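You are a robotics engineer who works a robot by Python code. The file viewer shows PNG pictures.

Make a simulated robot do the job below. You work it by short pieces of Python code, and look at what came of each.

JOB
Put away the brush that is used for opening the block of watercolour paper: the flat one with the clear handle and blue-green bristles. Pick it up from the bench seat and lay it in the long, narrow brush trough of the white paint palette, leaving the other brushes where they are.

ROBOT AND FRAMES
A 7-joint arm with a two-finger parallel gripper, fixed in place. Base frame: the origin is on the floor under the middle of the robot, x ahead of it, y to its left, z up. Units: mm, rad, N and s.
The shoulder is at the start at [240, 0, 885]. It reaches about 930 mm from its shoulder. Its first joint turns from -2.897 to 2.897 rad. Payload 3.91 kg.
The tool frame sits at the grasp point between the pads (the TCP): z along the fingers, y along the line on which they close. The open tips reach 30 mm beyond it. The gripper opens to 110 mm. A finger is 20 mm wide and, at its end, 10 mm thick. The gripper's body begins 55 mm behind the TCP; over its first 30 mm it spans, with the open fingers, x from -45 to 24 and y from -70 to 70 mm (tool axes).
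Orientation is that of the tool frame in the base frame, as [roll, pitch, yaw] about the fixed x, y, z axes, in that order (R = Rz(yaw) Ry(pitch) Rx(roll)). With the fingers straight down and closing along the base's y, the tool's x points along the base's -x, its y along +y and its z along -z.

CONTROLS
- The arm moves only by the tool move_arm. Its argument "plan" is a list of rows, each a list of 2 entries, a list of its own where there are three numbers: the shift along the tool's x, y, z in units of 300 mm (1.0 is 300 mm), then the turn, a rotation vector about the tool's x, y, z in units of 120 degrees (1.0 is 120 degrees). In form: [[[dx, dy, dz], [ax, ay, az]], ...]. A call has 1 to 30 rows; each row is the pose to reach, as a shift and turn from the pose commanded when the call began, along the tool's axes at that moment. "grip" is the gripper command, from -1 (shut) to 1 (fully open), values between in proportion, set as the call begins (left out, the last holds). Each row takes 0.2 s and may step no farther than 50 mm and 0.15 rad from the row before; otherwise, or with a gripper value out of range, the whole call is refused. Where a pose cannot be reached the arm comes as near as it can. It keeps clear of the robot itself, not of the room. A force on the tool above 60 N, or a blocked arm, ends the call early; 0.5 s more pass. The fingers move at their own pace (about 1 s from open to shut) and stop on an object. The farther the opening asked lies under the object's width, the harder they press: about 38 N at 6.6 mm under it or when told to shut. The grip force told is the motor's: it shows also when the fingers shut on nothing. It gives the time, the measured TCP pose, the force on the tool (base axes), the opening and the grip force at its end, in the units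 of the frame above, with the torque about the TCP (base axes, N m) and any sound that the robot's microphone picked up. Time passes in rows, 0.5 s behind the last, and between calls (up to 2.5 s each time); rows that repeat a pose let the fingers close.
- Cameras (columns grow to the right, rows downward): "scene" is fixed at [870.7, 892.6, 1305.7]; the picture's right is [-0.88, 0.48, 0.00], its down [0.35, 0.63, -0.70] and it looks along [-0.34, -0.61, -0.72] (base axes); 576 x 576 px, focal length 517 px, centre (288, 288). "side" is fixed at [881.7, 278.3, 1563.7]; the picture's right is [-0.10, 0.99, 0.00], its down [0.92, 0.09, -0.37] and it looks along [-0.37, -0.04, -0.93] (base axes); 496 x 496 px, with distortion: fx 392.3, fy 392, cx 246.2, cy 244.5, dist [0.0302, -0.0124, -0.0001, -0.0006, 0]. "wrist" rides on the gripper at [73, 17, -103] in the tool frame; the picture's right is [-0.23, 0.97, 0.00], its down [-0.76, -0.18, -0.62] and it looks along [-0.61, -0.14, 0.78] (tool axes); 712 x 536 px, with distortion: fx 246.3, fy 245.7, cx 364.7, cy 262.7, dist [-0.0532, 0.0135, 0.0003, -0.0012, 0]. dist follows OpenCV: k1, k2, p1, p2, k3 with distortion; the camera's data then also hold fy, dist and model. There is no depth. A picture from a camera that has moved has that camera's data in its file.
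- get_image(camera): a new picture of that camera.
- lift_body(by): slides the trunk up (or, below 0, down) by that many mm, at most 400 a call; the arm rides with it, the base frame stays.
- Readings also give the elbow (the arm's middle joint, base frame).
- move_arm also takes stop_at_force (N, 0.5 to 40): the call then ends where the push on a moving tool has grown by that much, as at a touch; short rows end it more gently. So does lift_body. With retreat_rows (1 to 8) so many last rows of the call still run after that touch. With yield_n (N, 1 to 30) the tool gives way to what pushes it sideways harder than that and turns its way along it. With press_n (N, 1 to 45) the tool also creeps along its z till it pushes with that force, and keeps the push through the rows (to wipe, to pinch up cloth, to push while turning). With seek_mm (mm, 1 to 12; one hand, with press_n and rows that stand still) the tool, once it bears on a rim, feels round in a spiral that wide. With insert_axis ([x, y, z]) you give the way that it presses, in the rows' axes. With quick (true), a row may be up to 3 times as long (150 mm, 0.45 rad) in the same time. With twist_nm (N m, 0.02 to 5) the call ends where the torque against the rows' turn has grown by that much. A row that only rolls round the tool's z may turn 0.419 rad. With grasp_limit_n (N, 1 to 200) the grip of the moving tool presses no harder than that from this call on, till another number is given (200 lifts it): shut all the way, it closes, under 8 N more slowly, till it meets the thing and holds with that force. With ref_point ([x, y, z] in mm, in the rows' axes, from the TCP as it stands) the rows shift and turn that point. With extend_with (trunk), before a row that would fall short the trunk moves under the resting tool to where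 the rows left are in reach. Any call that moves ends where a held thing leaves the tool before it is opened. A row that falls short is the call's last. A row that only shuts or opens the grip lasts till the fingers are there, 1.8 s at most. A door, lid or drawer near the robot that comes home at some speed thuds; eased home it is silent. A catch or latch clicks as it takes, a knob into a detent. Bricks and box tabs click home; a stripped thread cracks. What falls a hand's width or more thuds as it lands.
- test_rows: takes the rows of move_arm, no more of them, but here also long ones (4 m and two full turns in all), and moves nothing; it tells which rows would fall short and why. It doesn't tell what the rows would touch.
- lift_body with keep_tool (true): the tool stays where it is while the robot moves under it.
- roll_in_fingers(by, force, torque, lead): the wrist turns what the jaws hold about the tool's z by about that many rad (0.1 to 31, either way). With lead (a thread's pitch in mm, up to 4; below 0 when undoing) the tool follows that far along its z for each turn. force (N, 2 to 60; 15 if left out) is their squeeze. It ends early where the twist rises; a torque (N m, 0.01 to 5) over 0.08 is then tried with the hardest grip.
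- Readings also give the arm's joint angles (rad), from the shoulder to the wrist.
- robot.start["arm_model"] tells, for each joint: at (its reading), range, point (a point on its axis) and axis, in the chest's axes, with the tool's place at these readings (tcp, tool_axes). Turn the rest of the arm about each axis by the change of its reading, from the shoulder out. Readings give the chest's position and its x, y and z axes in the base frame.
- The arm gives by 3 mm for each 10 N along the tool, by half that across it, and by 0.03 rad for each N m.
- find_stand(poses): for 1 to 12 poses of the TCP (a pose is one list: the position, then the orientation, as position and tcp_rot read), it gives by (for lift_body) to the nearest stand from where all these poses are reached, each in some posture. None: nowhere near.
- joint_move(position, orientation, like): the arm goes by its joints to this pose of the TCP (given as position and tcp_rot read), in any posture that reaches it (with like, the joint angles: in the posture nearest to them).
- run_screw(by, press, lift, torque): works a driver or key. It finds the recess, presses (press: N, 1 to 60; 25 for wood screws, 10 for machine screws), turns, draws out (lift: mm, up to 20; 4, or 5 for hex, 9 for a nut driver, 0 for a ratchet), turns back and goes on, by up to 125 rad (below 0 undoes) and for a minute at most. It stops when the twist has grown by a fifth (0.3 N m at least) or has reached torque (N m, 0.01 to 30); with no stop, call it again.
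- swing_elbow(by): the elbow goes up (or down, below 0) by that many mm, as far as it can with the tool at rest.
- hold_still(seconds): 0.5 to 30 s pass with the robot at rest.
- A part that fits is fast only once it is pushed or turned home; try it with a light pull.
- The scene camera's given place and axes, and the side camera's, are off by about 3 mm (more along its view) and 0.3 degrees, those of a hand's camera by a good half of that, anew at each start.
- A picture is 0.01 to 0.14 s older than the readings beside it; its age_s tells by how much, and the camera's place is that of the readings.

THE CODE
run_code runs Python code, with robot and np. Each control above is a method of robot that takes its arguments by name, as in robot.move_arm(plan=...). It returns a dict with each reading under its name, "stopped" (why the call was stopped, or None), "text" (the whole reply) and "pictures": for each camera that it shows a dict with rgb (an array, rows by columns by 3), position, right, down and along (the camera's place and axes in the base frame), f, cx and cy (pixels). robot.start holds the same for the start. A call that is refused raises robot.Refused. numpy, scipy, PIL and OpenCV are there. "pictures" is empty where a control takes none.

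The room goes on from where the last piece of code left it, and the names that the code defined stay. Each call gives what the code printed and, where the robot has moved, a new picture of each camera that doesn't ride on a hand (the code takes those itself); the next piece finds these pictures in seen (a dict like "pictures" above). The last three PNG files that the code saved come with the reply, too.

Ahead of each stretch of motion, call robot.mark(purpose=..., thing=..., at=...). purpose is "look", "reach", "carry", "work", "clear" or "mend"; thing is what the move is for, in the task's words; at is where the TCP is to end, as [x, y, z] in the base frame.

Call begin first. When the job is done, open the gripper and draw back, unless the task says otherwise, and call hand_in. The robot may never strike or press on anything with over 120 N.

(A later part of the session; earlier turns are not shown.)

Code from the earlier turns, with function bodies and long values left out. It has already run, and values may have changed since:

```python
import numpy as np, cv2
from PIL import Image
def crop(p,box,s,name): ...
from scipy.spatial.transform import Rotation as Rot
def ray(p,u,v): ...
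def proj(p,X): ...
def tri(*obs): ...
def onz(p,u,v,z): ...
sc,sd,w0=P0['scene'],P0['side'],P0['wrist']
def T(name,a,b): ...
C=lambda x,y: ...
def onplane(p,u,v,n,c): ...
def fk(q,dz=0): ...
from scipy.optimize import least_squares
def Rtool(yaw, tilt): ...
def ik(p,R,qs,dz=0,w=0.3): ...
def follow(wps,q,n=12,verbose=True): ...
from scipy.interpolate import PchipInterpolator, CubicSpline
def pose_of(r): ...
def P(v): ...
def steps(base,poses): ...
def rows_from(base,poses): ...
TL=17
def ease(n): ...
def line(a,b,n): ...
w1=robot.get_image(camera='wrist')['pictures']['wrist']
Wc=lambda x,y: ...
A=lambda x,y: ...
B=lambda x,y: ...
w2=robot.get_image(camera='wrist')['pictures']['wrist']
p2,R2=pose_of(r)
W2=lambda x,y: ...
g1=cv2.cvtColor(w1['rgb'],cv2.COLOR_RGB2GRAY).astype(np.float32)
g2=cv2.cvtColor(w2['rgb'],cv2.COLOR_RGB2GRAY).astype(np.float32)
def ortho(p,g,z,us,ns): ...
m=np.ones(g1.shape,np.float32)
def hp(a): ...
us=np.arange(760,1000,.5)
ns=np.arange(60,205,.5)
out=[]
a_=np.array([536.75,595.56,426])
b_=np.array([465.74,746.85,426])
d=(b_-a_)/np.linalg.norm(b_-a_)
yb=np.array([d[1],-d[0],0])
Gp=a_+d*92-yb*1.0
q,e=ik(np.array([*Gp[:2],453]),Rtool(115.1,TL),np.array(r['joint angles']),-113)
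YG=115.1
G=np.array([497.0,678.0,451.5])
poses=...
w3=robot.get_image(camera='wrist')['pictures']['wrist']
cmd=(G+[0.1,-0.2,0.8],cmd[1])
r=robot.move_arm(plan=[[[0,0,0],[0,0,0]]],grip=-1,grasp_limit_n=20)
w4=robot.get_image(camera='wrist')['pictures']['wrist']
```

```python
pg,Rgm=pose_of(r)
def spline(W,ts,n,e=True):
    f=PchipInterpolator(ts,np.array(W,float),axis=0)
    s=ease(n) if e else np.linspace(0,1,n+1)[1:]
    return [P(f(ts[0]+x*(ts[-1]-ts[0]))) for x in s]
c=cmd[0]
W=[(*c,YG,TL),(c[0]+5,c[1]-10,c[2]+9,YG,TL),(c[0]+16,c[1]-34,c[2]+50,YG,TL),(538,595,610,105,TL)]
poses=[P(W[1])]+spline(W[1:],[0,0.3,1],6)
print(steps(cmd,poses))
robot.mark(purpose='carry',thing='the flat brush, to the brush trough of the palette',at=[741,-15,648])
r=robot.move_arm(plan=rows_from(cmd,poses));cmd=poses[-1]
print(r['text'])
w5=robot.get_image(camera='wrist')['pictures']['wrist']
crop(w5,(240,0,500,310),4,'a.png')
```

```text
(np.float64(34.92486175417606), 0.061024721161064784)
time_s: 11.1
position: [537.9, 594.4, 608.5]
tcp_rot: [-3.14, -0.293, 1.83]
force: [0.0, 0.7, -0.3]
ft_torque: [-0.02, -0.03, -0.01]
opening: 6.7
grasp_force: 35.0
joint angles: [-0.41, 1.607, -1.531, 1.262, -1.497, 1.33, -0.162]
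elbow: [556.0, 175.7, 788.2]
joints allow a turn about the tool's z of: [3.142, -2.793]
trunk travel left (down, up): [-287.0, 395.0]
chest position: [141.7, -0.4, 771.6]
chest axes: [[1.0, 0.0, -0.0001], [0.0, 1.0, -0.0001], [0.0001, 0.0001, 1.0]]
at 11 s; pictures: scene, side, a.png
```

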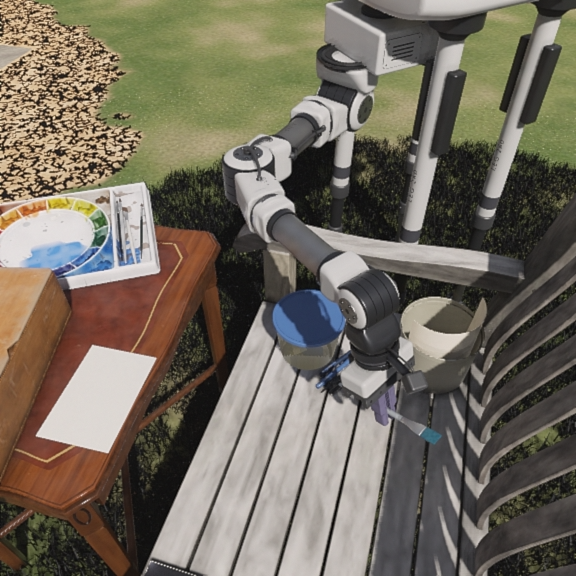

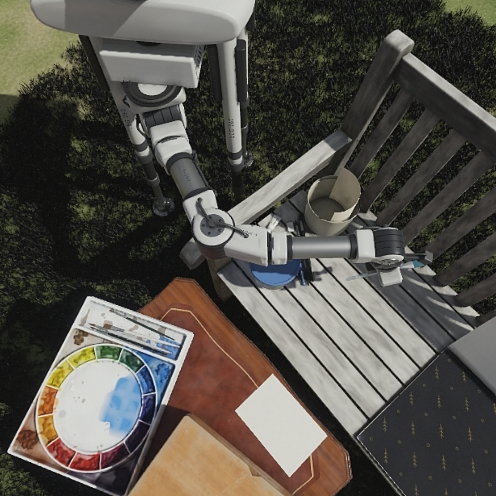

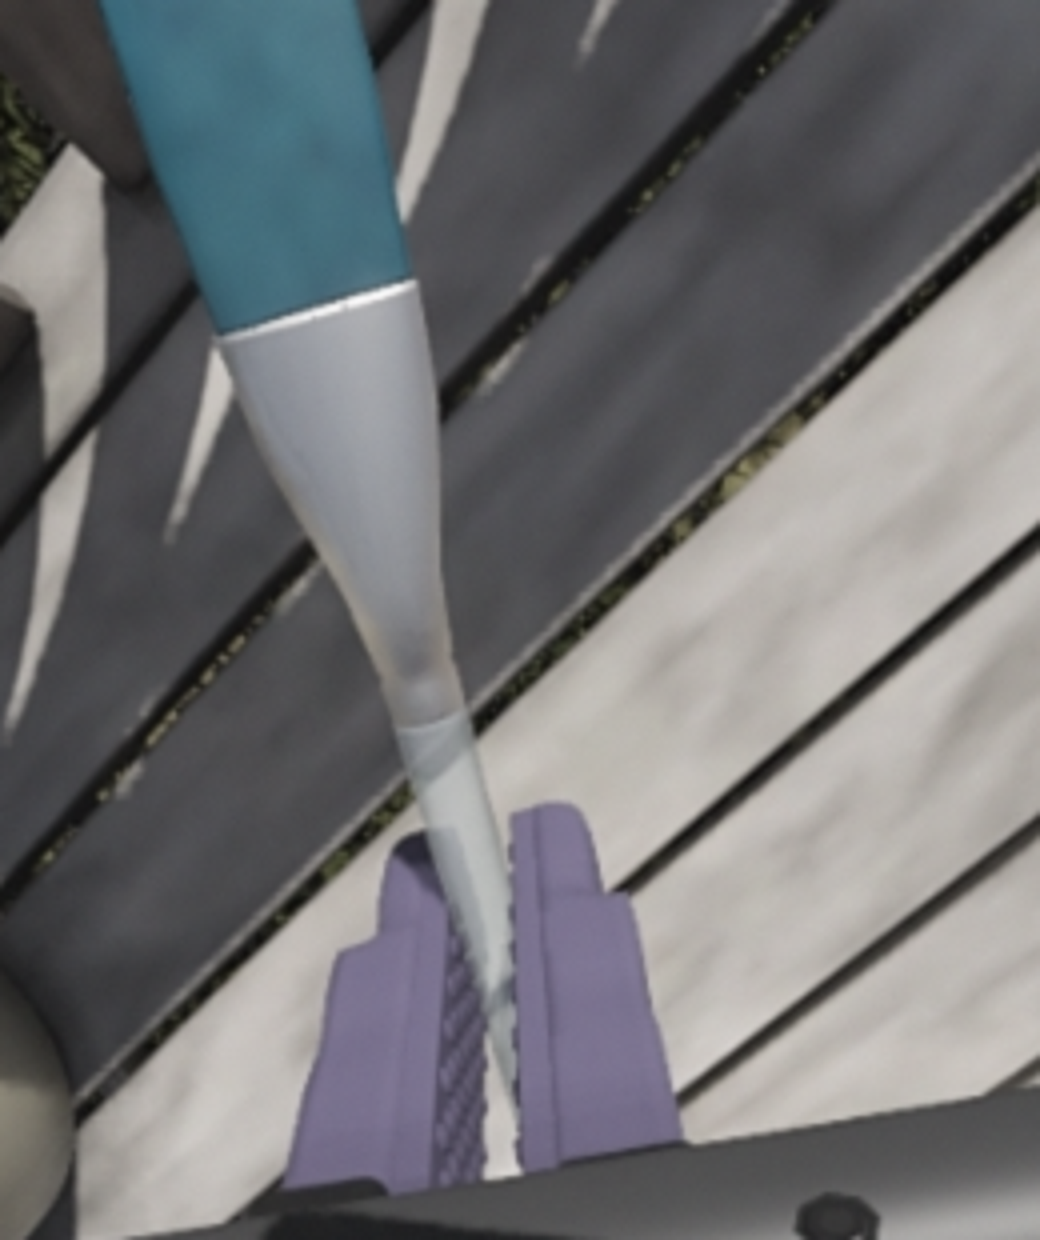

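```python
P5=dict(seen);p5,R5=pose_of(r)
crop(P5['scene'],(330,370,460,470),8,'a.png')
crop(P5['side'],(345,225,445,305),10,'b.png')
w5b=robot.get_image(camera='wrist')['pictures']['wrist']
Image.fromarray(w5b['rgb']).resize((1424,1072),Image.BICUBIC).save('c.png')
W4=lambda x,y:(240+x/4,y/4)
def intool(w,p,R,px,y=0.9): return R.T@(onplane(w,*px,R[:,1],p@R[:,1]+y)-p)
def bywidth(w,p,R,a,b,wd):
    o,d1=ray(w,*a);_,d2=ray(w,*b)
    d1=R.T@d1;d2=R.T@d2;ot=R.T@(o-p)
    # same x,z on both ends
    s2=np.hypot(d1[0],d1[2])/np.hypot(d2[0],d2[2]);k=wd/np.linalg.norm(d1-d2*s2)
    return ot+k*(d1+d2*s2)/2
print('before',bywidth(w4,pg,Rgm,W4(315,406),W4(458,366),18.6),Rgm.T@(onz(w4,*W4(386,386),425)-pg),Rgm.T@(onz(w4,*W4(455,692),425)-pg),Rgm.T@(onz(w4,*W4(335,160),425)-pg))
print('after',bywidth(w5,p5,R5,W4(216,337),W4(416,279),18.6))
```

```text
before [66.62  0.48 42.96] [66.38 -0.05 48.2 ] [29.24 -0.16 36.96] [90.2   0.05 55.41]
after [74.99  1.21  4.97]
at 11 s; pictures: a.png, b.png, c.png
```

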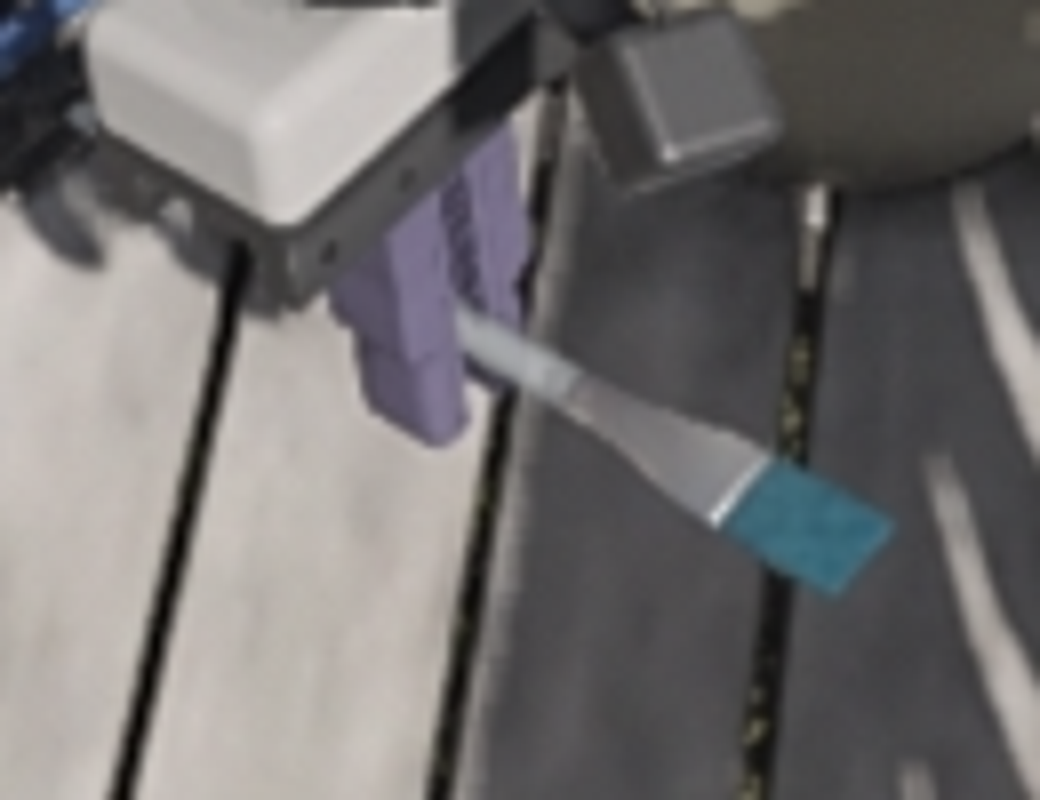

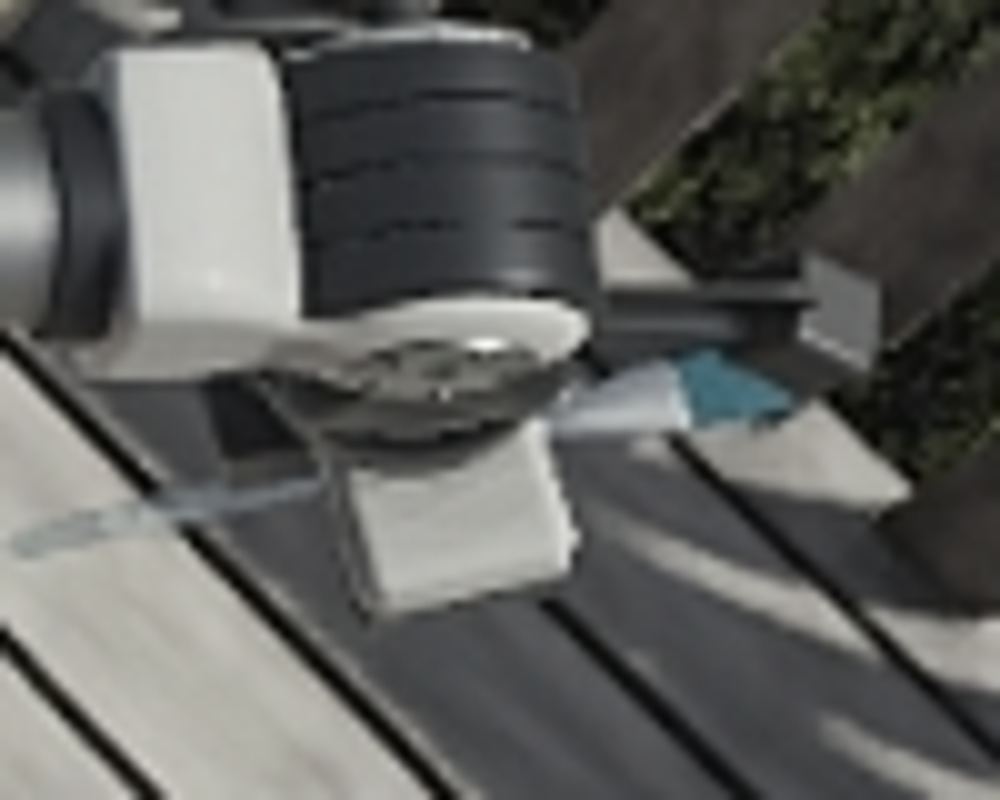

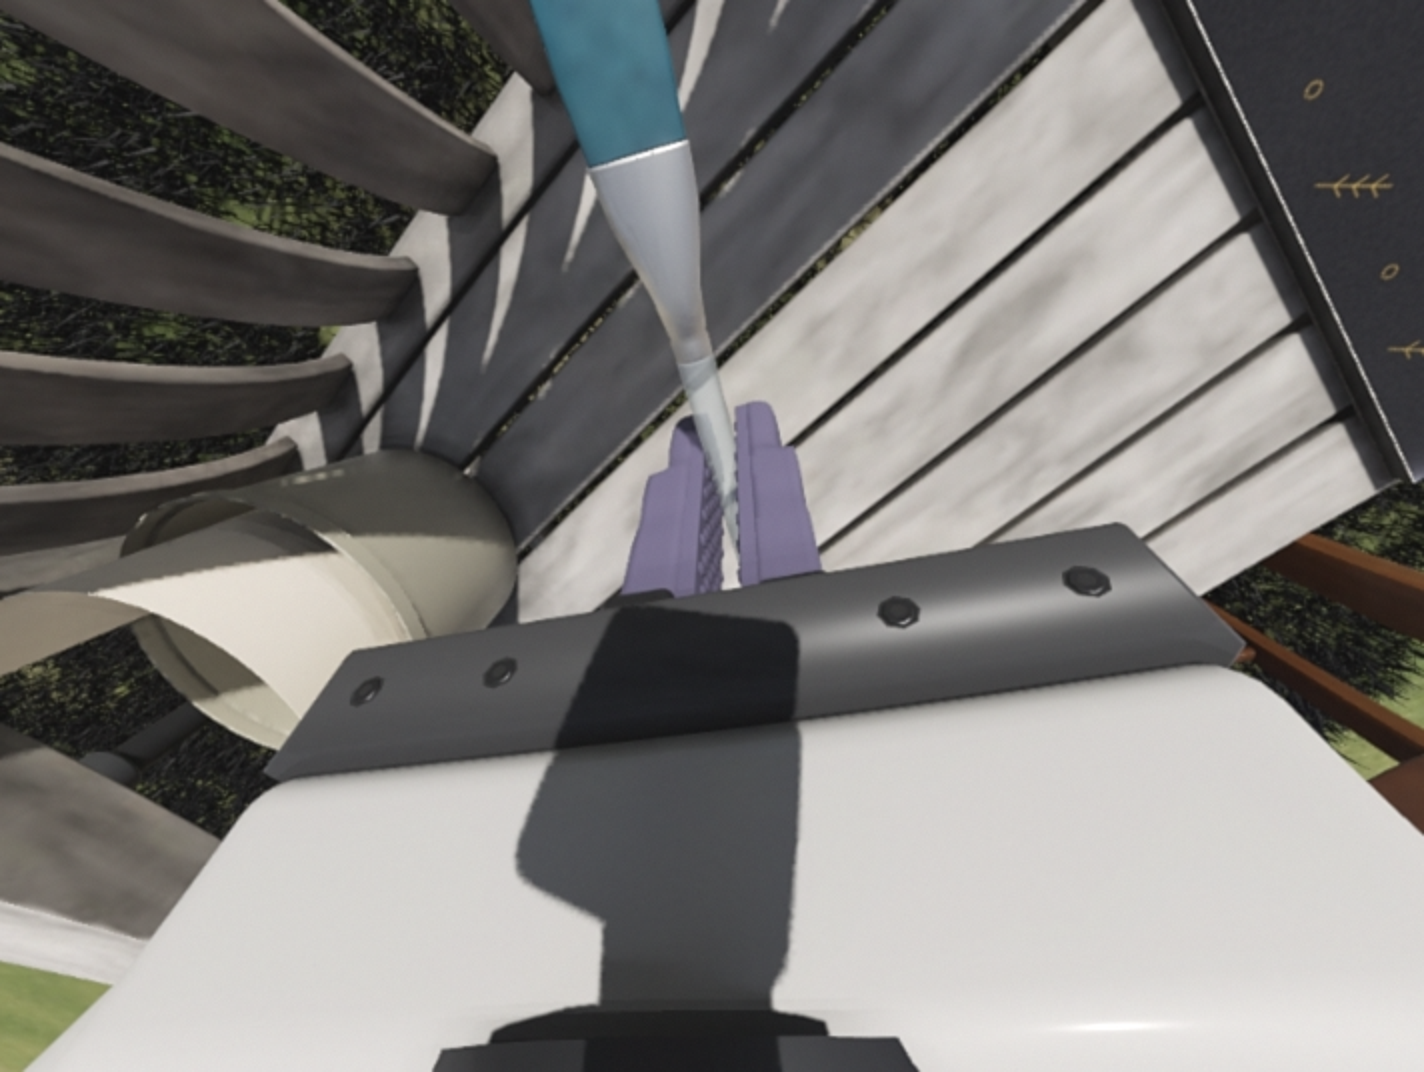

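```python
S5=lambda x,y:(330+x/8,370+y/8);D5=lambda x,y:(345+x/10,225+y/10)
for nm,obs in [('ferr end',[(w5,*W4(316,308)),(P5['scene'],*S5(742,492))]),('ferr start',[(w5,*W4(433,725)),(P5['scene'],*S5(572,385))]),('brist',[(P5['scene'],*S5(866,560)),(P5['side'],*D5(785,385))])]:
    X,e=tri(*obs);print(nm,R5.T@(X-p5),e,intool(P5['scene'],p5,R5,[o for o in obs if o[0] is P5['scene']][0][1:],0))
print('tip side',intool(P5['side'],p5,R5,D5(8,548),0))
print('finger corner scene',intool(P5['scene'],p5,R5,S5(440,445),13.3))
def carry(tl,end=(741,-15,730),n=28):
    c=cmd[0]
    f=PchipInterpolator([0,.25,.5,.75,1],np.array([c,(590,490,700),(655,320,755),(712,130,760),end],float),axis=0)
    # turn at a near even pace, eased at the ends
    v=np.minimum(1,np.minimum(np.arange(1,n+1),np.arange(n,0,-1))/2.5);s=np.cumsum(v)/v.sum()
    return [P((*f(x),105+(-103.8-105)*x,TL+(tl-TL)*x)) for x in s]
for tl in (5,0,-13):
    ps=carry(tl);print(steps(cmd,ps))
    print(tl,robot.test_rows(plan=rows_from(cmd,ps+[P((741,-15,645,-103.8,-13))]))['text'])
q=np.array(r['joint angles'])
for p,R in carry(0)+line((741,-15,730,-103.8,0),(741,-15,645,-103.8,-13),5):
    q,e=ik(p,R,q,-113)
    print(p.round(),q,round(e,1),fk(q,-113)[2][3].round())
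```

```text
ferr end [74.2   2.66  1.47] [1.04 1.04] [70.71 -0.    6.92]
ferr start [36.7   2.48  0.05] [1.04 1.04] [33.11 -0.    4.35]
brist [97.19  3.75  3.48] [2.19 2.19] [96.8  -0.    5.88]
tip side [-96.25  -0.    15.29]
finger corner scene [ 9.92 13.3  25.25]
(np.float64(31.630883447603107), 0.13826709657290012)
5 every row is in reach
(np.float64(31.630883447603107), 0.13849571790651416)
0 every row is in reach
(np.float64(31.630883447603107), 0.13945496380926695)
-13 every row is in reach
[541. 590. 616.] [-0.39  1.62 -1.53  1.29 -1.5   1.33 -0.09] 0.0 [559. 172. 792.]
[547. 581. 629.] [-0.37  1.65 -1.53  1.33 -1.51  1.35  0.03] 0.0 [563. 163. 802.]
[554. 567. 644.] [-0.33  1.69 -1.53  1.37 -1.51  1.37  0.19] 0.0 [567. 151. 815.]
[562. 551. 659.] [-0.3   1.72 -1.53  1.41 -1.51  1.39  0.33] 0.0 [570. 139. 827.]
[570. 535. 672.] [-0.26  1.75 -1.52  1.45 -1.51  1.42  0.47] 0.0 [573. 127. 839.]
[578. 517. 684.] [-0.23  1.79 -1.52  1.48 -1.5   1.45  0.61] 0.0 [575. 114. 850.]
[587. 498. 696.] [-0.19  1.81 -1.51  1.51 -1.48  1.48  0.74] 0.0 [577. 100. 861.]
[595. 478. 706.] [-0.14  1.84 -1.5   1.54 -1.47  1.5   0.86] 0.0 [578.  85. 870.]
[605. 455. 717.] [-0.09  1.87 -1.49  1.56 -1.44  1.53  0.98] 0.0 [579.  68. 880.]
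[615. 430. 728.] [-0.04  1.89 -1.48  1.59 -1.42  1.56  1.09] 0.0 [580.  49. 889.]
[625. 403. 738.] [ 0.02  1.92 -1.47  1.62 -1.39  1.59  1.19] 0.0 [579.  29. 897.]
[635. 375. 746.] [ 0.09  1.94 -1.45  1.64 -1.36  1.61  1.3 ] 0.0 [577.   7. 905.]
[645. 348. 752.] [ 0.15  1.95 -1.44  1.66 -1.33  1.63  1.39] 0.0 [574. -14. 911.]
[655. 320. 755.] [ 0.22  1.97 -1.44  1.68 -1.31  1.64  1.49] 0.0 [571. -36. 915.]
[664. 292. 756.] [ 0.28  1.98 -1.43  1.7  -1.29  1.65  1.58] 0.0 [567. -57. 918.]
[674. 262. 757.] [ 0.35  1.98 -1.43  1.72 -1.27  1.65  1.67] 0.0 [561. -79. 921.]
[684. 232. 758.] [ 0.42  1.99 -1.42  1.73 -1.25  1.66  1.75] 0.0 [ 553. -101.  923.]
[693. 202. 759.] [ 0.49  1.99 -1.42  1.74 -1.23  1.66  1.82] 0.0 [ 545. -123.  924.]
[701. 173. 760.] [ 0.56  2.   -1.42  1.74 -1.21  1.67  1.9 ] 0.0 [ 536. -142.  925.]
[708. 145. 760.] [ 0.62  2.   -1.42  1.74 -1.2   1.67  1.98] 0.0 [ 526. -159.  927.]
[714. 120. 760.] [ 0.67  2.   -1.43  1.73 -1.18  1.66  2.06] 0.0 [ 516. -174.  928.]
[720.  96. 758.] [ 0.72  2.01 -1.44  1.73 -1.17  1.66  2.14] 0.0 [ 507. -188.  928.]
[725.  73. 755.] [ 0.77  2.01 -1.45  1.72 -1.16  1.65  2.22] 0.0 [ 498. -201.  928.]
[730.  50. 750.] [ 0.82  2.01 -1.46  1.72 -1.15  1.63  2.3 ] 0.0 [ 489. -212.  927.]
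[734.  29. 745.] [ 0.86  2.   -1.48  1.71 -1.15  1.61  2.39] 0.0 [ 480. -223.  925.]
[738.   8. 738.] [ 0.9   2.   -1.49  1.71 -1.14  1.59  2.47] 0.0 [ 471. -233.  924.]
[740.  -7. 733.] [ 0.93  2.   -1.51  1.71 -1.14  1.58  2.55] 0.0 [ 464. -240.  923.]
[741. -15. 730.] [ 0.95  2.   -1.51  1.71 -1.14  1.57  2.58] 0.0 [ 461. -244.  922.]
[741. -15. 717.] [ 0.96  1.97 -1.52  1.73 -1.15  1.53  2.59] 0.0 [ 459. -251.  913.]
[741. -15. 698.] [ 0.99  1.93 -1.53  1.76 -1.17  1.47  2.58] 0.0 [ 456. -261.  898.]
[741. -15. 677.] [ 1.01  1.88 -1.54  1.78 -1.19  1.42  2.58] 0.0 [ 453. -271.  881.]
[741. -15. 658.] [ 1.03  1.83 -1.55  1.81 -1.21  1.37  2.57] 0.0 [ 449. -279.  865.]
[741. -15. 645.] [ 1.05  1.8  -1.56  1.82 -1.22  1.33  2.56] 0.0 [ 447. -285.  854.]
at 11 s; pictures: scene, side
```

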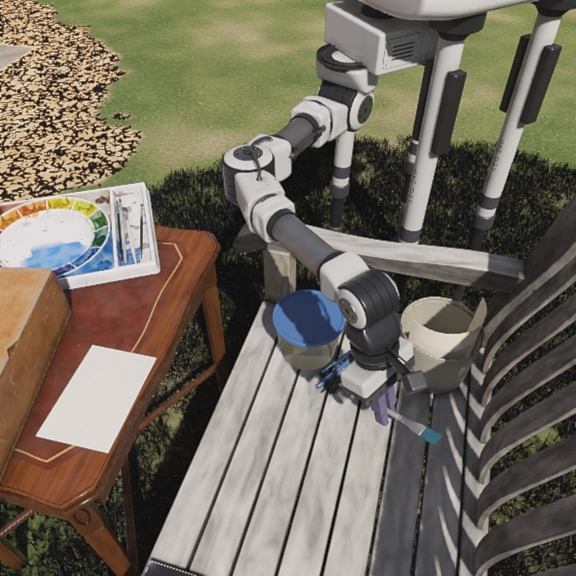

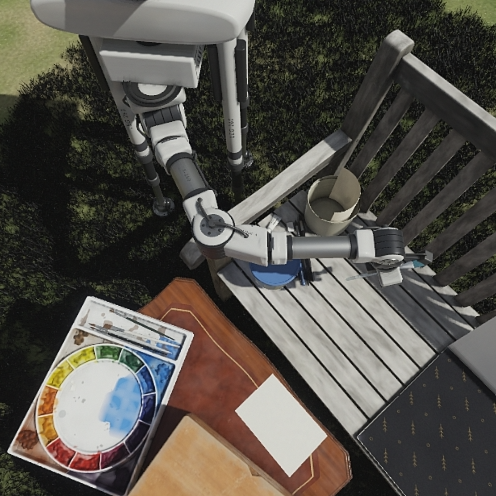

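```python
print('ferr start before',bywidth(w4,pg,Rgm,W4(426,692),W4(485,684),8.1),'after',bywidth(w5,p5,R5,W4(396,735),W4(468,712),8.1))
poses=carry(0,end=(741,-15,720))
robot.mark(purpose='carry',thing='the flat brush, to the brush trough of the palette',at=[741,-15,648])
r=robot.move_arm(plan=rows_from(cmd,poses));cmd=poses[-1]
print(r['text'])
w6=robot.get_image(camera='wrist')['pictures']['wrist'];p6,R6=pose_of(r)
Image.fromarray(w6['rgb']).resize((1424,1072),Image.BICUBIC).save('a.png')
crop(w6,(240,0,500,310),4,'b.png')
```

```text
ferr start before [31.54  0.69 31.33] after [37.59  1.86  0.85]
time_s: 17.2
position: [740.6, -16.6, 719.0]
tcp_rot: [3.141, -0.002, -1.818]
force: [0.4, -0.5, -1.0]
ft_torque: [-0.01, 0.0, 0.02]
opening: 6.7
grasp_force: 34.4
joint angles: [0.939, 1.909, -1.473, 1.721, -1.222, 1.614, 2.623]
elbow: [469.6, -252.4, 896.7]
joints allow a turn about the tool's z of: [0.349, -5.585]
trunk travel left (down, up): [-287.0, 395.0]
chest position: [140.0, 0.6, 772.3]
chest axes: [[1.0, -0.0001, -0.0001], [0.0001, 1.0, -0.0001], [0.0001, 0.0001, 1.0]]
at 17 s; pictures: scene, side, a.png, b.png
```

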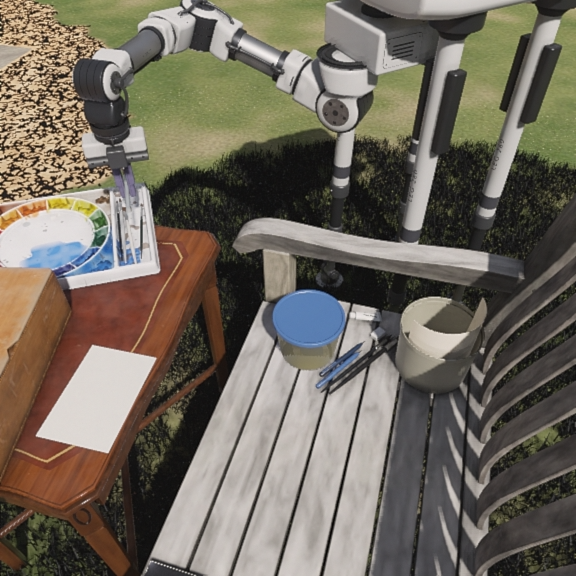

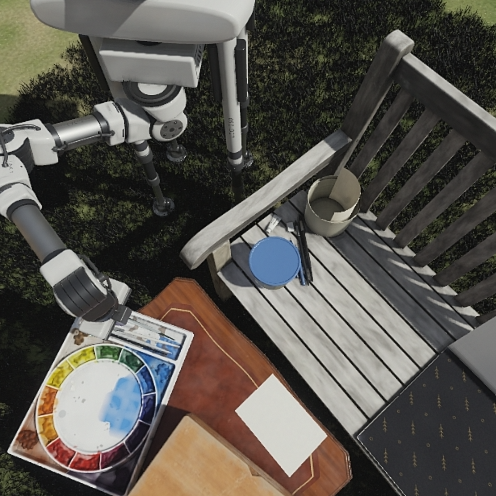

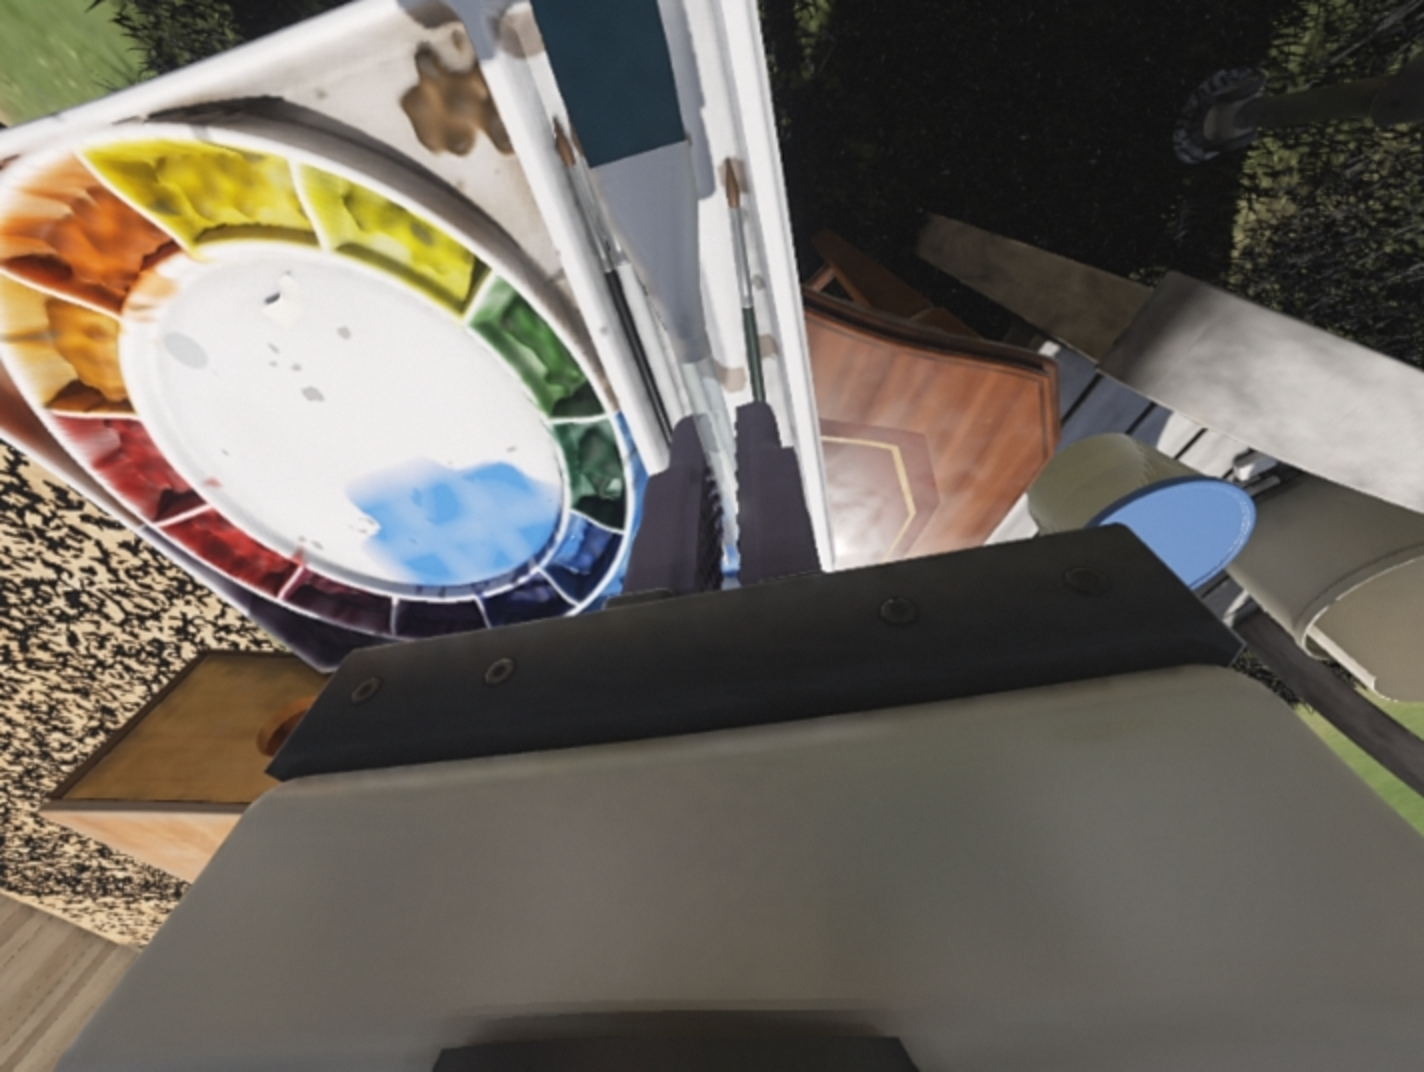

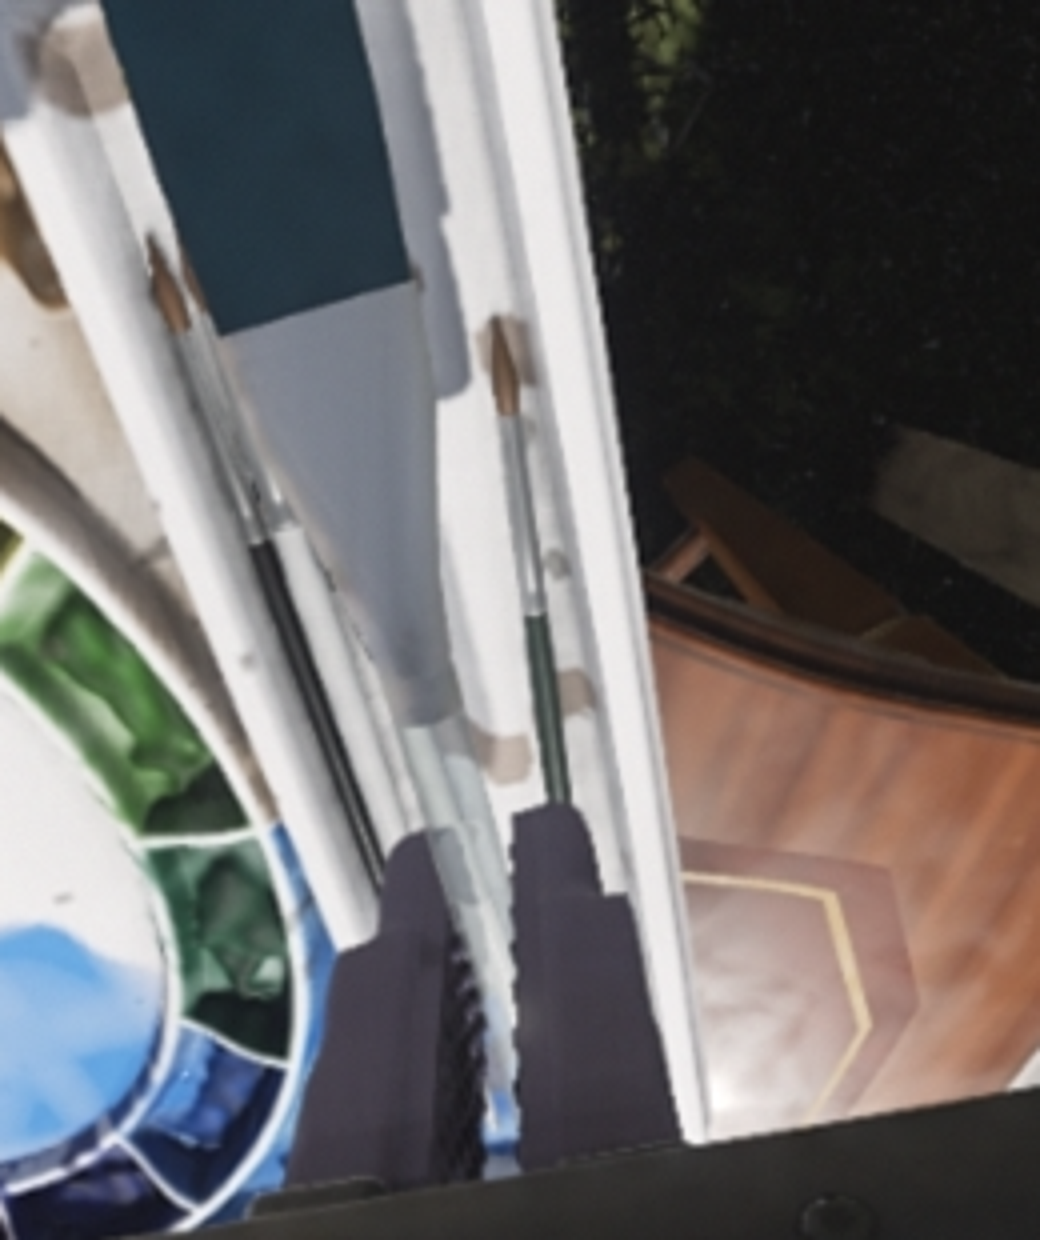

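```python
P6=dict(seen)
A9=lambda x,y:(70+x/9,170+y/9);B8=lambda x,y:(65+x/8,285+y/8);F2=lambda x,y:(x/2,y/2)
A=lambda x,y:(340+x/6,420+y/6);B=lambda x,y:(340+x/8,240+y/8)
obs={
'green ferr':[('w',w6,W4(537,615)),('sc',sc,A9(645,415)),('sd',sd,B8(490,262))],
'green brist':[('w',w6,W4(510,415)),('sc',sc,A9(648,326)),('sd',sd,B8(390,211))],
'black ferr':[('w',w6,W4(262,541)),('sc',sc,A9(433,390)),('sd',sd,B8(345,385))],
'gold0':[('w',w6,W4(832,895)),('sc',sc,A9(938,665)),('sd',sd,B8(850,188))],
'gold1':[('w',w6,W4(866,1028)),('sd',sd,B8(1000,210))],
'gg out':[('w',w6,W4(275,832)),('sc',sc,A9(345,505)),('sd',sd,B8(462,508))],
'gg in':[('w',w6,W4(140,843)),('sc',sc,A9(218,550)),('sd',sd,B8(432,605))],
'yg out':[('w',w6,F2(492,275)),('sc',sc,A9(268,352)),('sd',sd,B8(233,490))],
'yg in':[('w',w6,F2(468,322)),('sc',sc,A9(168,432)),('sd',sd,B8(252,602))],
'gb out':[('w',w6,W4(290,1063)),('sc',sc,A9(272,700)),('sd',sd,B8(640,640))],
'gb in':[('w',w6,W4(178,1022)),('sc',sc,A9(178,700)),('sd',sd,B8(565,705))],
'stain':[('w',w6,W4(508,757)),('sc',sc,A9(603,518)),('sd',sd,B8(567,338))],
'stain2':[('w',w6,W4(575,692)),('sc',sc,A9(672,478)),('sd',sd,B8(558,265))],
'b tip':[('w',w1,Wc(380,980)),('w',w2,W2(378,985)),('sc',sc,A(175,238)),('sd',sd,B(180,398))],
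'b ferr':[('w',w1,Wc(227,231)),('w',w2,W2(226,278)),('w',w3,W4(392,383)),('sc',sc,A(708,573)),('sd',sd,B(585,250))],
'b ferr0':[('w',w1,Wc(262,420)),('w',w2,W2(266,465)),('w',w3,W4(462,686)),('sc',sc,A(585,497))],
'green tip':[('sc',sc,A9(642,800)),('sd',sd,B8(878,438))],
'white tip':[('sc',sc,A9(592,838)),('sd',sd,B8(918,493))],
'white ferr':[('sc',sc,A9(512,447)),('sd',sd,B8(472,365))],
'white brist':[('sc',sc,A9(495,352)),('sd',sd,B8(342,330))],
'spot':[('sc',sc,A9(582,294)),('sd',sd,B8(303,237))],
'grey tip':[('sc',sc,A9(502,838)),('sd',sd,B8(853,545))],
'far corner':[('sc',sc,A9(665,110)),('sd',sd,B8(185,90))],
'div far':[('sc',sc,A9(368,180)),('sd',sd,B8(85,332))],
'div near':[('sc',sc,A9(415,878)),('sd',sd,B8(885,618))],
}
def adj(p,e):
    M=np.c_[p['right'],p['down'],p['along']];q=dict(p)
    M2=M@Rot.from_rotvec(np.radians(e[3:])).as_matrix()
    q['position']=p['position']+M@e[:3];q['right'],q['down'],q['along']=M2.T;return q
names=list(obs);X0=np.array([tri(*[(c,*px) for _,c,px in obs[n]])[0] for n in names])
fing=[((10,-17.95,30),W2(160,768)),((-10,-17.95,30),W2(198,878)),((10,17.95,30),W2(413,710))]
def res(x):
    E={'sc':x[:6],'sd':x[6:12],'w':x[12:18]};X=x[18:].reshape(-1,3);o=[]
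    for n,Xi in zip(names,X):
        for k,c,px in obs[n]: o+=list((proj(adj(c,E[k]),Xi)[0]-px)/(0.6 if k!='w' else 1.0))
    for t,px in fing: o+=list((proj(adj(w2,E['w']),p2+R2@np.array(t))[0]-px)/1.5)
    pr=np.array([3,3,4,.3,.3,.3])
    return np.r_[o,E['sc']/pr,E['sd']/pr,E['w']/(pr*.6)]
sol=least_squares(res,np.r_[np.zeros(18),X0.ravel()],loss='soft_l1')
E={'sc':sol.x[:6],'sd':sol.x[6:12],'w':sol.x[12:18]};print(E,np.sqrt(np.mean(sol.fun**2)))
XX=dict(zip(names,sol.x[18:].reshape(-1,3)))
for n in names: print(n,XX[n],'tool',R6.T@(XX[n]-p6))
crop(P6['scene'],(70,120,190,290),7,'a.png')
crop(P6['side'],(65,270,205,375),8,'b.png')
```

```text
{'sc': array([ 0.62,  0.68, -3.7 , -0.07, -0.2 , -0.26]), 'sd': array([-0.85,  0.31, -0.94,  0.03,  0.  ,  0.  ]), 'w': array([-0.07,  1.3 ,  3.52,  0.16,  0.06,  0.02])} 0.5829130966597306
green ferr [724.95 -29.39 615.37] tool [ 16.02  11.98 103.67]
green brist [713.98 -62.14 616.23] tool [ 50.46  14.61 102.88]
black ferr [765.59 -65.07 613.65] tool [ 40.67 -36.16 105.41]
gold0 [689.19  70.13 598.05] tool [-71.76  71.   120.85]
gold1 [691.39 117.7  596.59] tool [-118.42   80.5   122.22]
gg out [796.75 -18.48 623.58] tool [-12.11 -54.96  95.36]
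gg in [825.8  -26.24 615.97] tool [-11.71 -85.03 102.95]
yg out [800.33 -84.77 625.79] tool [ 51.3  -74.65  93.27]
yg in [827.01 -76.61 615.49] tool [ 36.84 -98.53 103.52]
gb out [828.98  38.64 621.84] tool [-75.38 -72.24  96.97]
gb in [848.51  18.9  615.16] tool [-61.03 -96.01 103.66]
stain [744.19  -3.88 609.46] tool [-13.43  -0.44 109.51]
stain2 [724.84 -10.42 610.05] tool [ -2.35  16.73 108.95]
b tip [537.81 591.98 418.6 ] tool [-541.05  345.36  299.52]
b ferr [465.79 745.54 423.5 ] tool [-672.31  452.77  294.42]
b ferr0 [481.33 711.47 419.8 ] tool [-643.09  429.37  298.17]
green tip [765.24  94.39 609.22] tool [-113.86    3.21  109.56]
white tip [780.07 110.28 617.3 ] tool [-132.88   -7.28  101.43]
white ferr [756.75 -26.86 619.62] tool [  5.79 -18.23  99.38]
white brist [749.62 -68.53 616.72] tool [ 47.94 -21.51 102.36]
spot [722.82 -88.73 611.36] tool [ 74.07  -0.48 107.79]
grey tip [796.14  92.49 609.95] tool [-119.58  -27.22  108.8 ]
far corner [ 685.5  -127.67  629.67] tool [120.99  26.19  89.59]
div far [ 758.83 -140.31  625.27] tool [115.3  -48.    93.93]
div near [816.74 107.16 619.82] tool [-138.82  -43.6    98.88]
at 17 s; pictures: a.png, b.png
```

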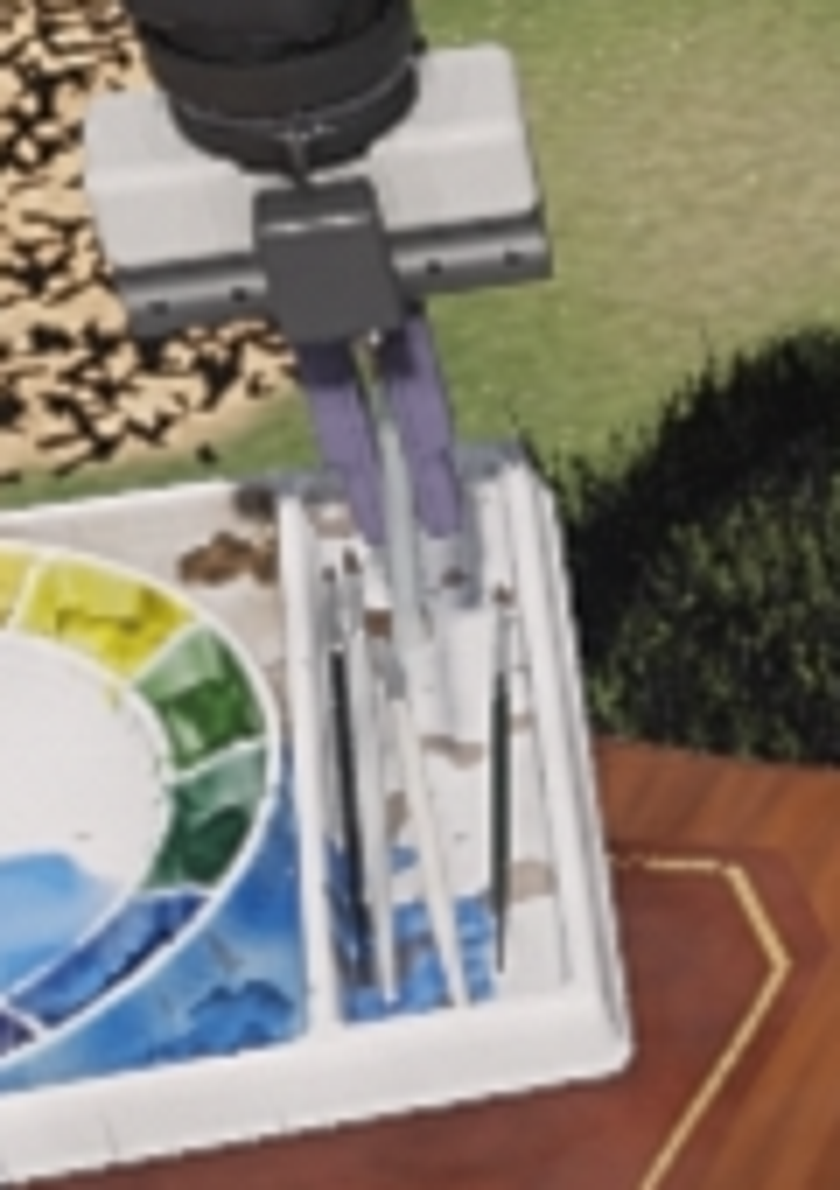

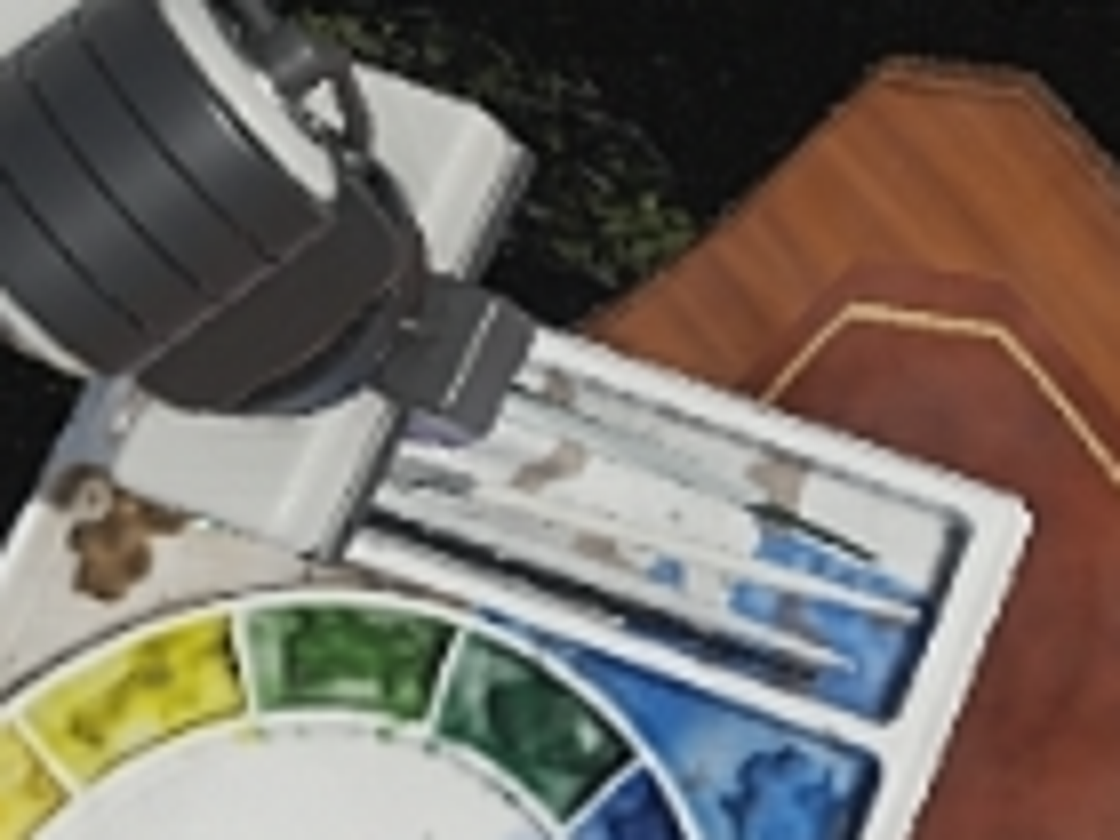

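```python
scA,sdA,w6A=adj(sc,E['sc']),adj(sd,E['sd']),adj(w6,E['w'])
S7=lambda x,y:(70+x/7,120+y/7);D8=lambda x,y:(65+x/8,270+y/8)
X,e=tri((scA,*S7(417,635)),(sdA,*D8(750,505)));print('handle tip',R6.T@(X-p6),e)
print('tip by side plane',intool(sdA,p6,R6,D8(750,505),0))
for px in [(420,541),(460,536),(368,546)]:
    print('finger end',R6.T@(onplane(scA,*S7(*px),R6[:,0],p6@R6[:,0]-10)-p6))
w5A=adj(w5,E['w']);s5A=adj(P5['scene'],E['sc'])
for nm,a,b in [('ferr end',W4(316,308),S5(742,492)),('ferr start',W4(433,725),S5(572,385))]:
    X,e=tri((w5A,*a),(s5A,*b));print(nm,R5.T@(X-p5),e)
print('brist end',intool(s5A,p5,R5,S5(866,560),0))
for px in [(450,225),(560,207),(640,192)]: print('floor far edge',R6.T@(onz(scA,*A9(*px),611)-p6))
for px in [(130,322),(195,195)]: print('floor far edge side',R6.T@(onz(sdA,*B8(*px),611)-p6))
for px in [(885,600),(950,420)]: print('floor near edge side',R6.T@(onz(sdA,*B8(*px),611)-p6))
# overlay of the planned place
def overlay(cam,rgb,box,s,pts,name):
    im=np.array(Image.fromarray(rgb).crop(box).resize(((box[2]-box[0])*s,(box[3]-box[1])*s),Image.BICUBIC))
    for pl,col in pts:
        px=((proj(cam,np.array(pl))-box[:2])*s).astype(np.int32);cv2.polylines(im,[px],True,col,1)
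    Image.fromarray(im).save(name)
c0=p6+R6@np.array([-3,-3.2,0])
def at(x,y,z): v=c0+R6[:,0]*x+R6[:,1]*y;v[2]=z;return v
br=[at(x,y,615) for x,y in [(98,9.5),(65,9.5),(40,4),(-40,4),(-96,2.5),(-96,-2.5),(-40,-4),(40,-4),(65,-9.5),(98,-9.5)]]
fg=[at(x,y,622) for x,y in [(10,16),(-10,16),(-10,-16),(10,-16)]]
overlay(scA,sc['rgb'],(70,170,180,300),9,[(br,(255,0,0)),(fg,(255,0,255))],'a.png')
overlay(sdA,sd['rgb'],(65,285,205,375),8,[(br,(255,0,0)),(fg,(255,0,255))],'b.png')
```

```text
handle tip [-98.1    0.48   3.15] [3.35 3.35]
tip by side plane [-88.99  -0.    41.42]
finger end [-10.     1.63  33.91]
finger end [-10.    12.85  34.19]
finger end [-10.   -12.78  33.03]
ferr end [71.77  1.06  7.38] [0.54 0.54]
ferr start [33.33  0.96  5.92] [0.22 0.22]
brist end [96.61 -0.    8.4 ]
floor far edge [112.14 -31.19 108.21]
floor far edge [113.06  -4.04 108.22]
floor far edge [114.58  15.9  108.24]
floor far edge side [110.62 -40.86 108.2 ]
floor far edge side [111.03  -0.1  108.22]
floor near edge side [-134.88  -38.08  107.71]
floor near edge side [-132.1    15.68  107.75]
at 17 s; pictures: a.png, b.png
```

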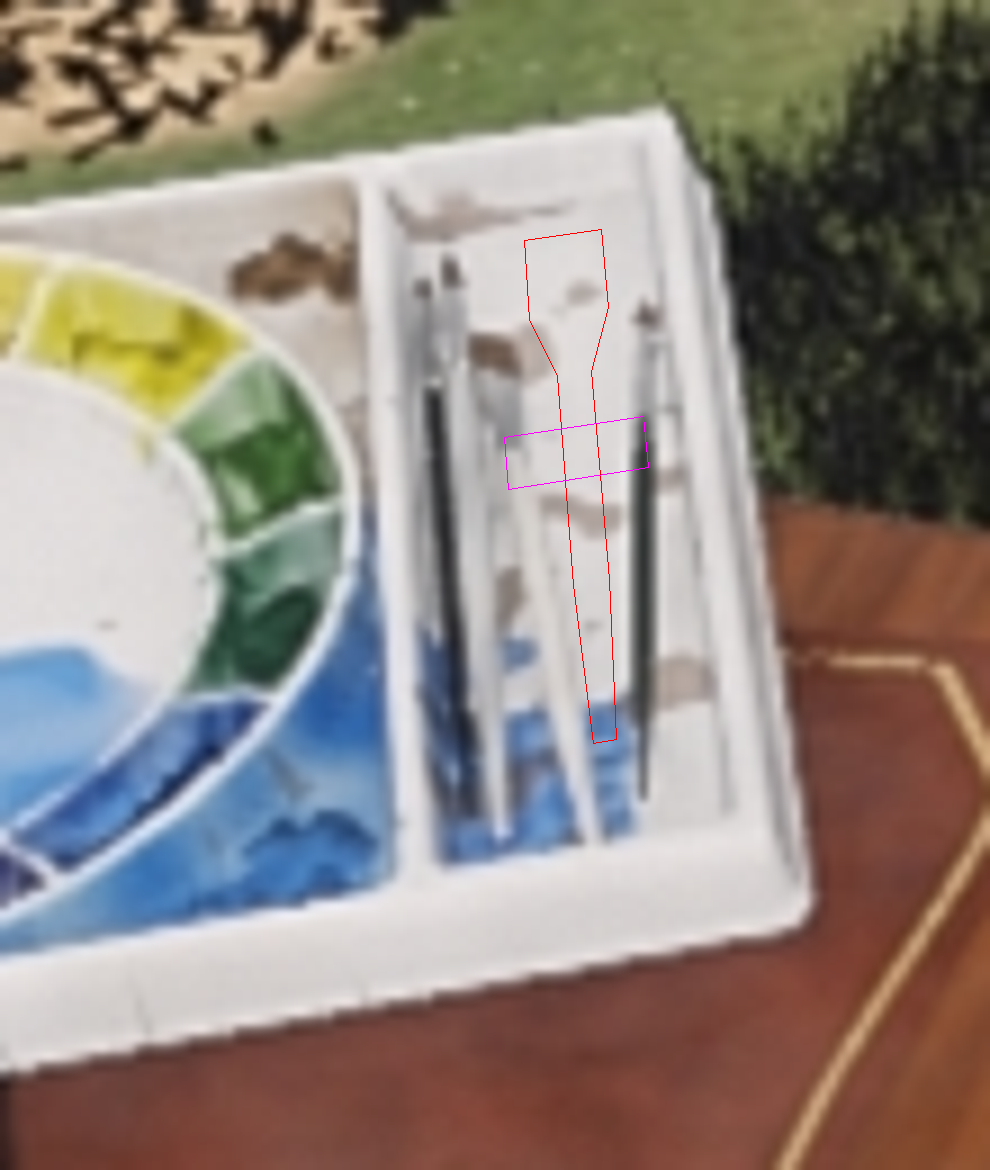

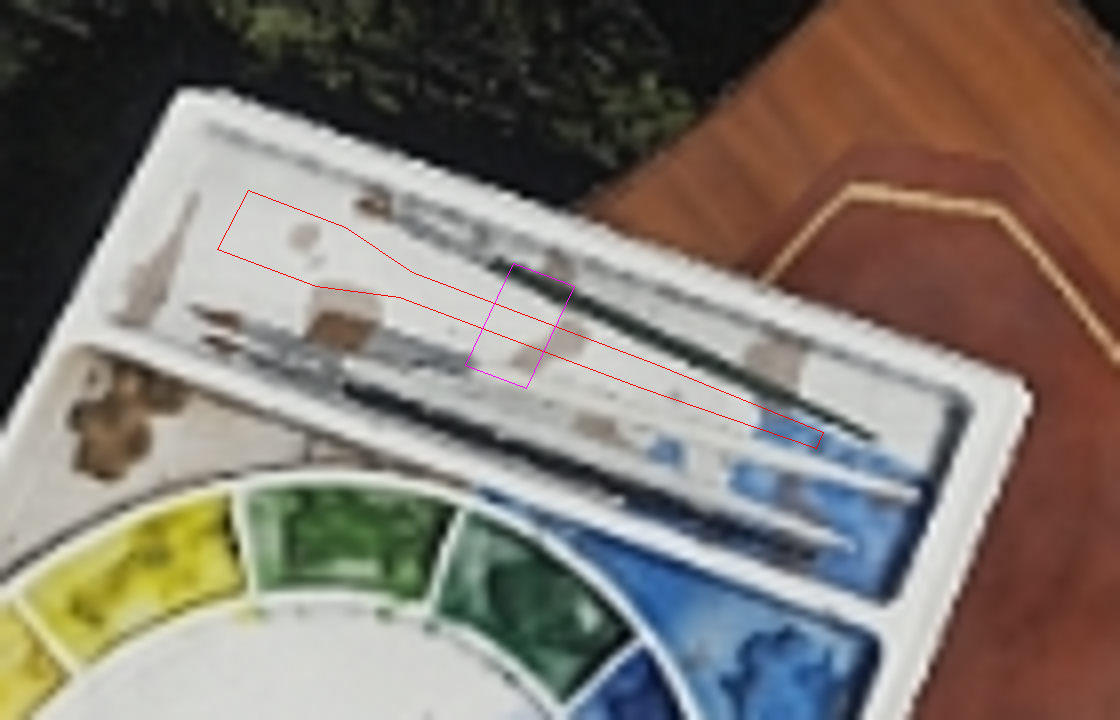

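```python
tg=cmd[0]+cmd[1]@np.array([2,-3.5,0]);tg[2]=662
robot.mark(purpose='carry',thing='the flat brush, into the brush trough of the palette',at=[tg[0],tg[1],657])
poses=line((*cmd[0],-103.8,0),(*tg,-103.8,-0.5),6)
r=robot.move_arm(plan=rows_from(cmd,poses));cmd=poses[-1]
print(r['text'])
w7=robot.get_image(camera='wrist')['pictures']['wrist'];p7,R7=pose_of(r)
crop(w7,(220,0,500,310),4,'a.png')
s7=robot.get_image(camera='scene')['pictures']['scene']
crop(s7,(80,160,180,290),9,'b.png')
```

```text
time_s: 18.7
position: [743.8, -19.3, 661.9]
tcp_rot: [3.141, 0.006, -1.815]
force: [0.2, 0.3, 0.5]
ft_torque: [-0.02, 0.0, -0.02]
opening: 6.7
grasp_force: 34.3
joint angles: [0.942, 1.831, -1.546, 1.766, -1.309, 1.539, 2.639]
elbow: [472.6, -257.5, 864.3]
joints allow a turn about the tool's z of: [0.524, -5.585]
trunk travel left (down, up): [-287.0, 395.0]
chest position: [140.0, 0.6, 772.3]
chest axes: [[1.0, 0.0, -0.0001], [0.0, 1.0, 0.0], [0.0001, 0.0, 1.0]]
at 19 s; pictures: scene, side, a.png, b.png
```

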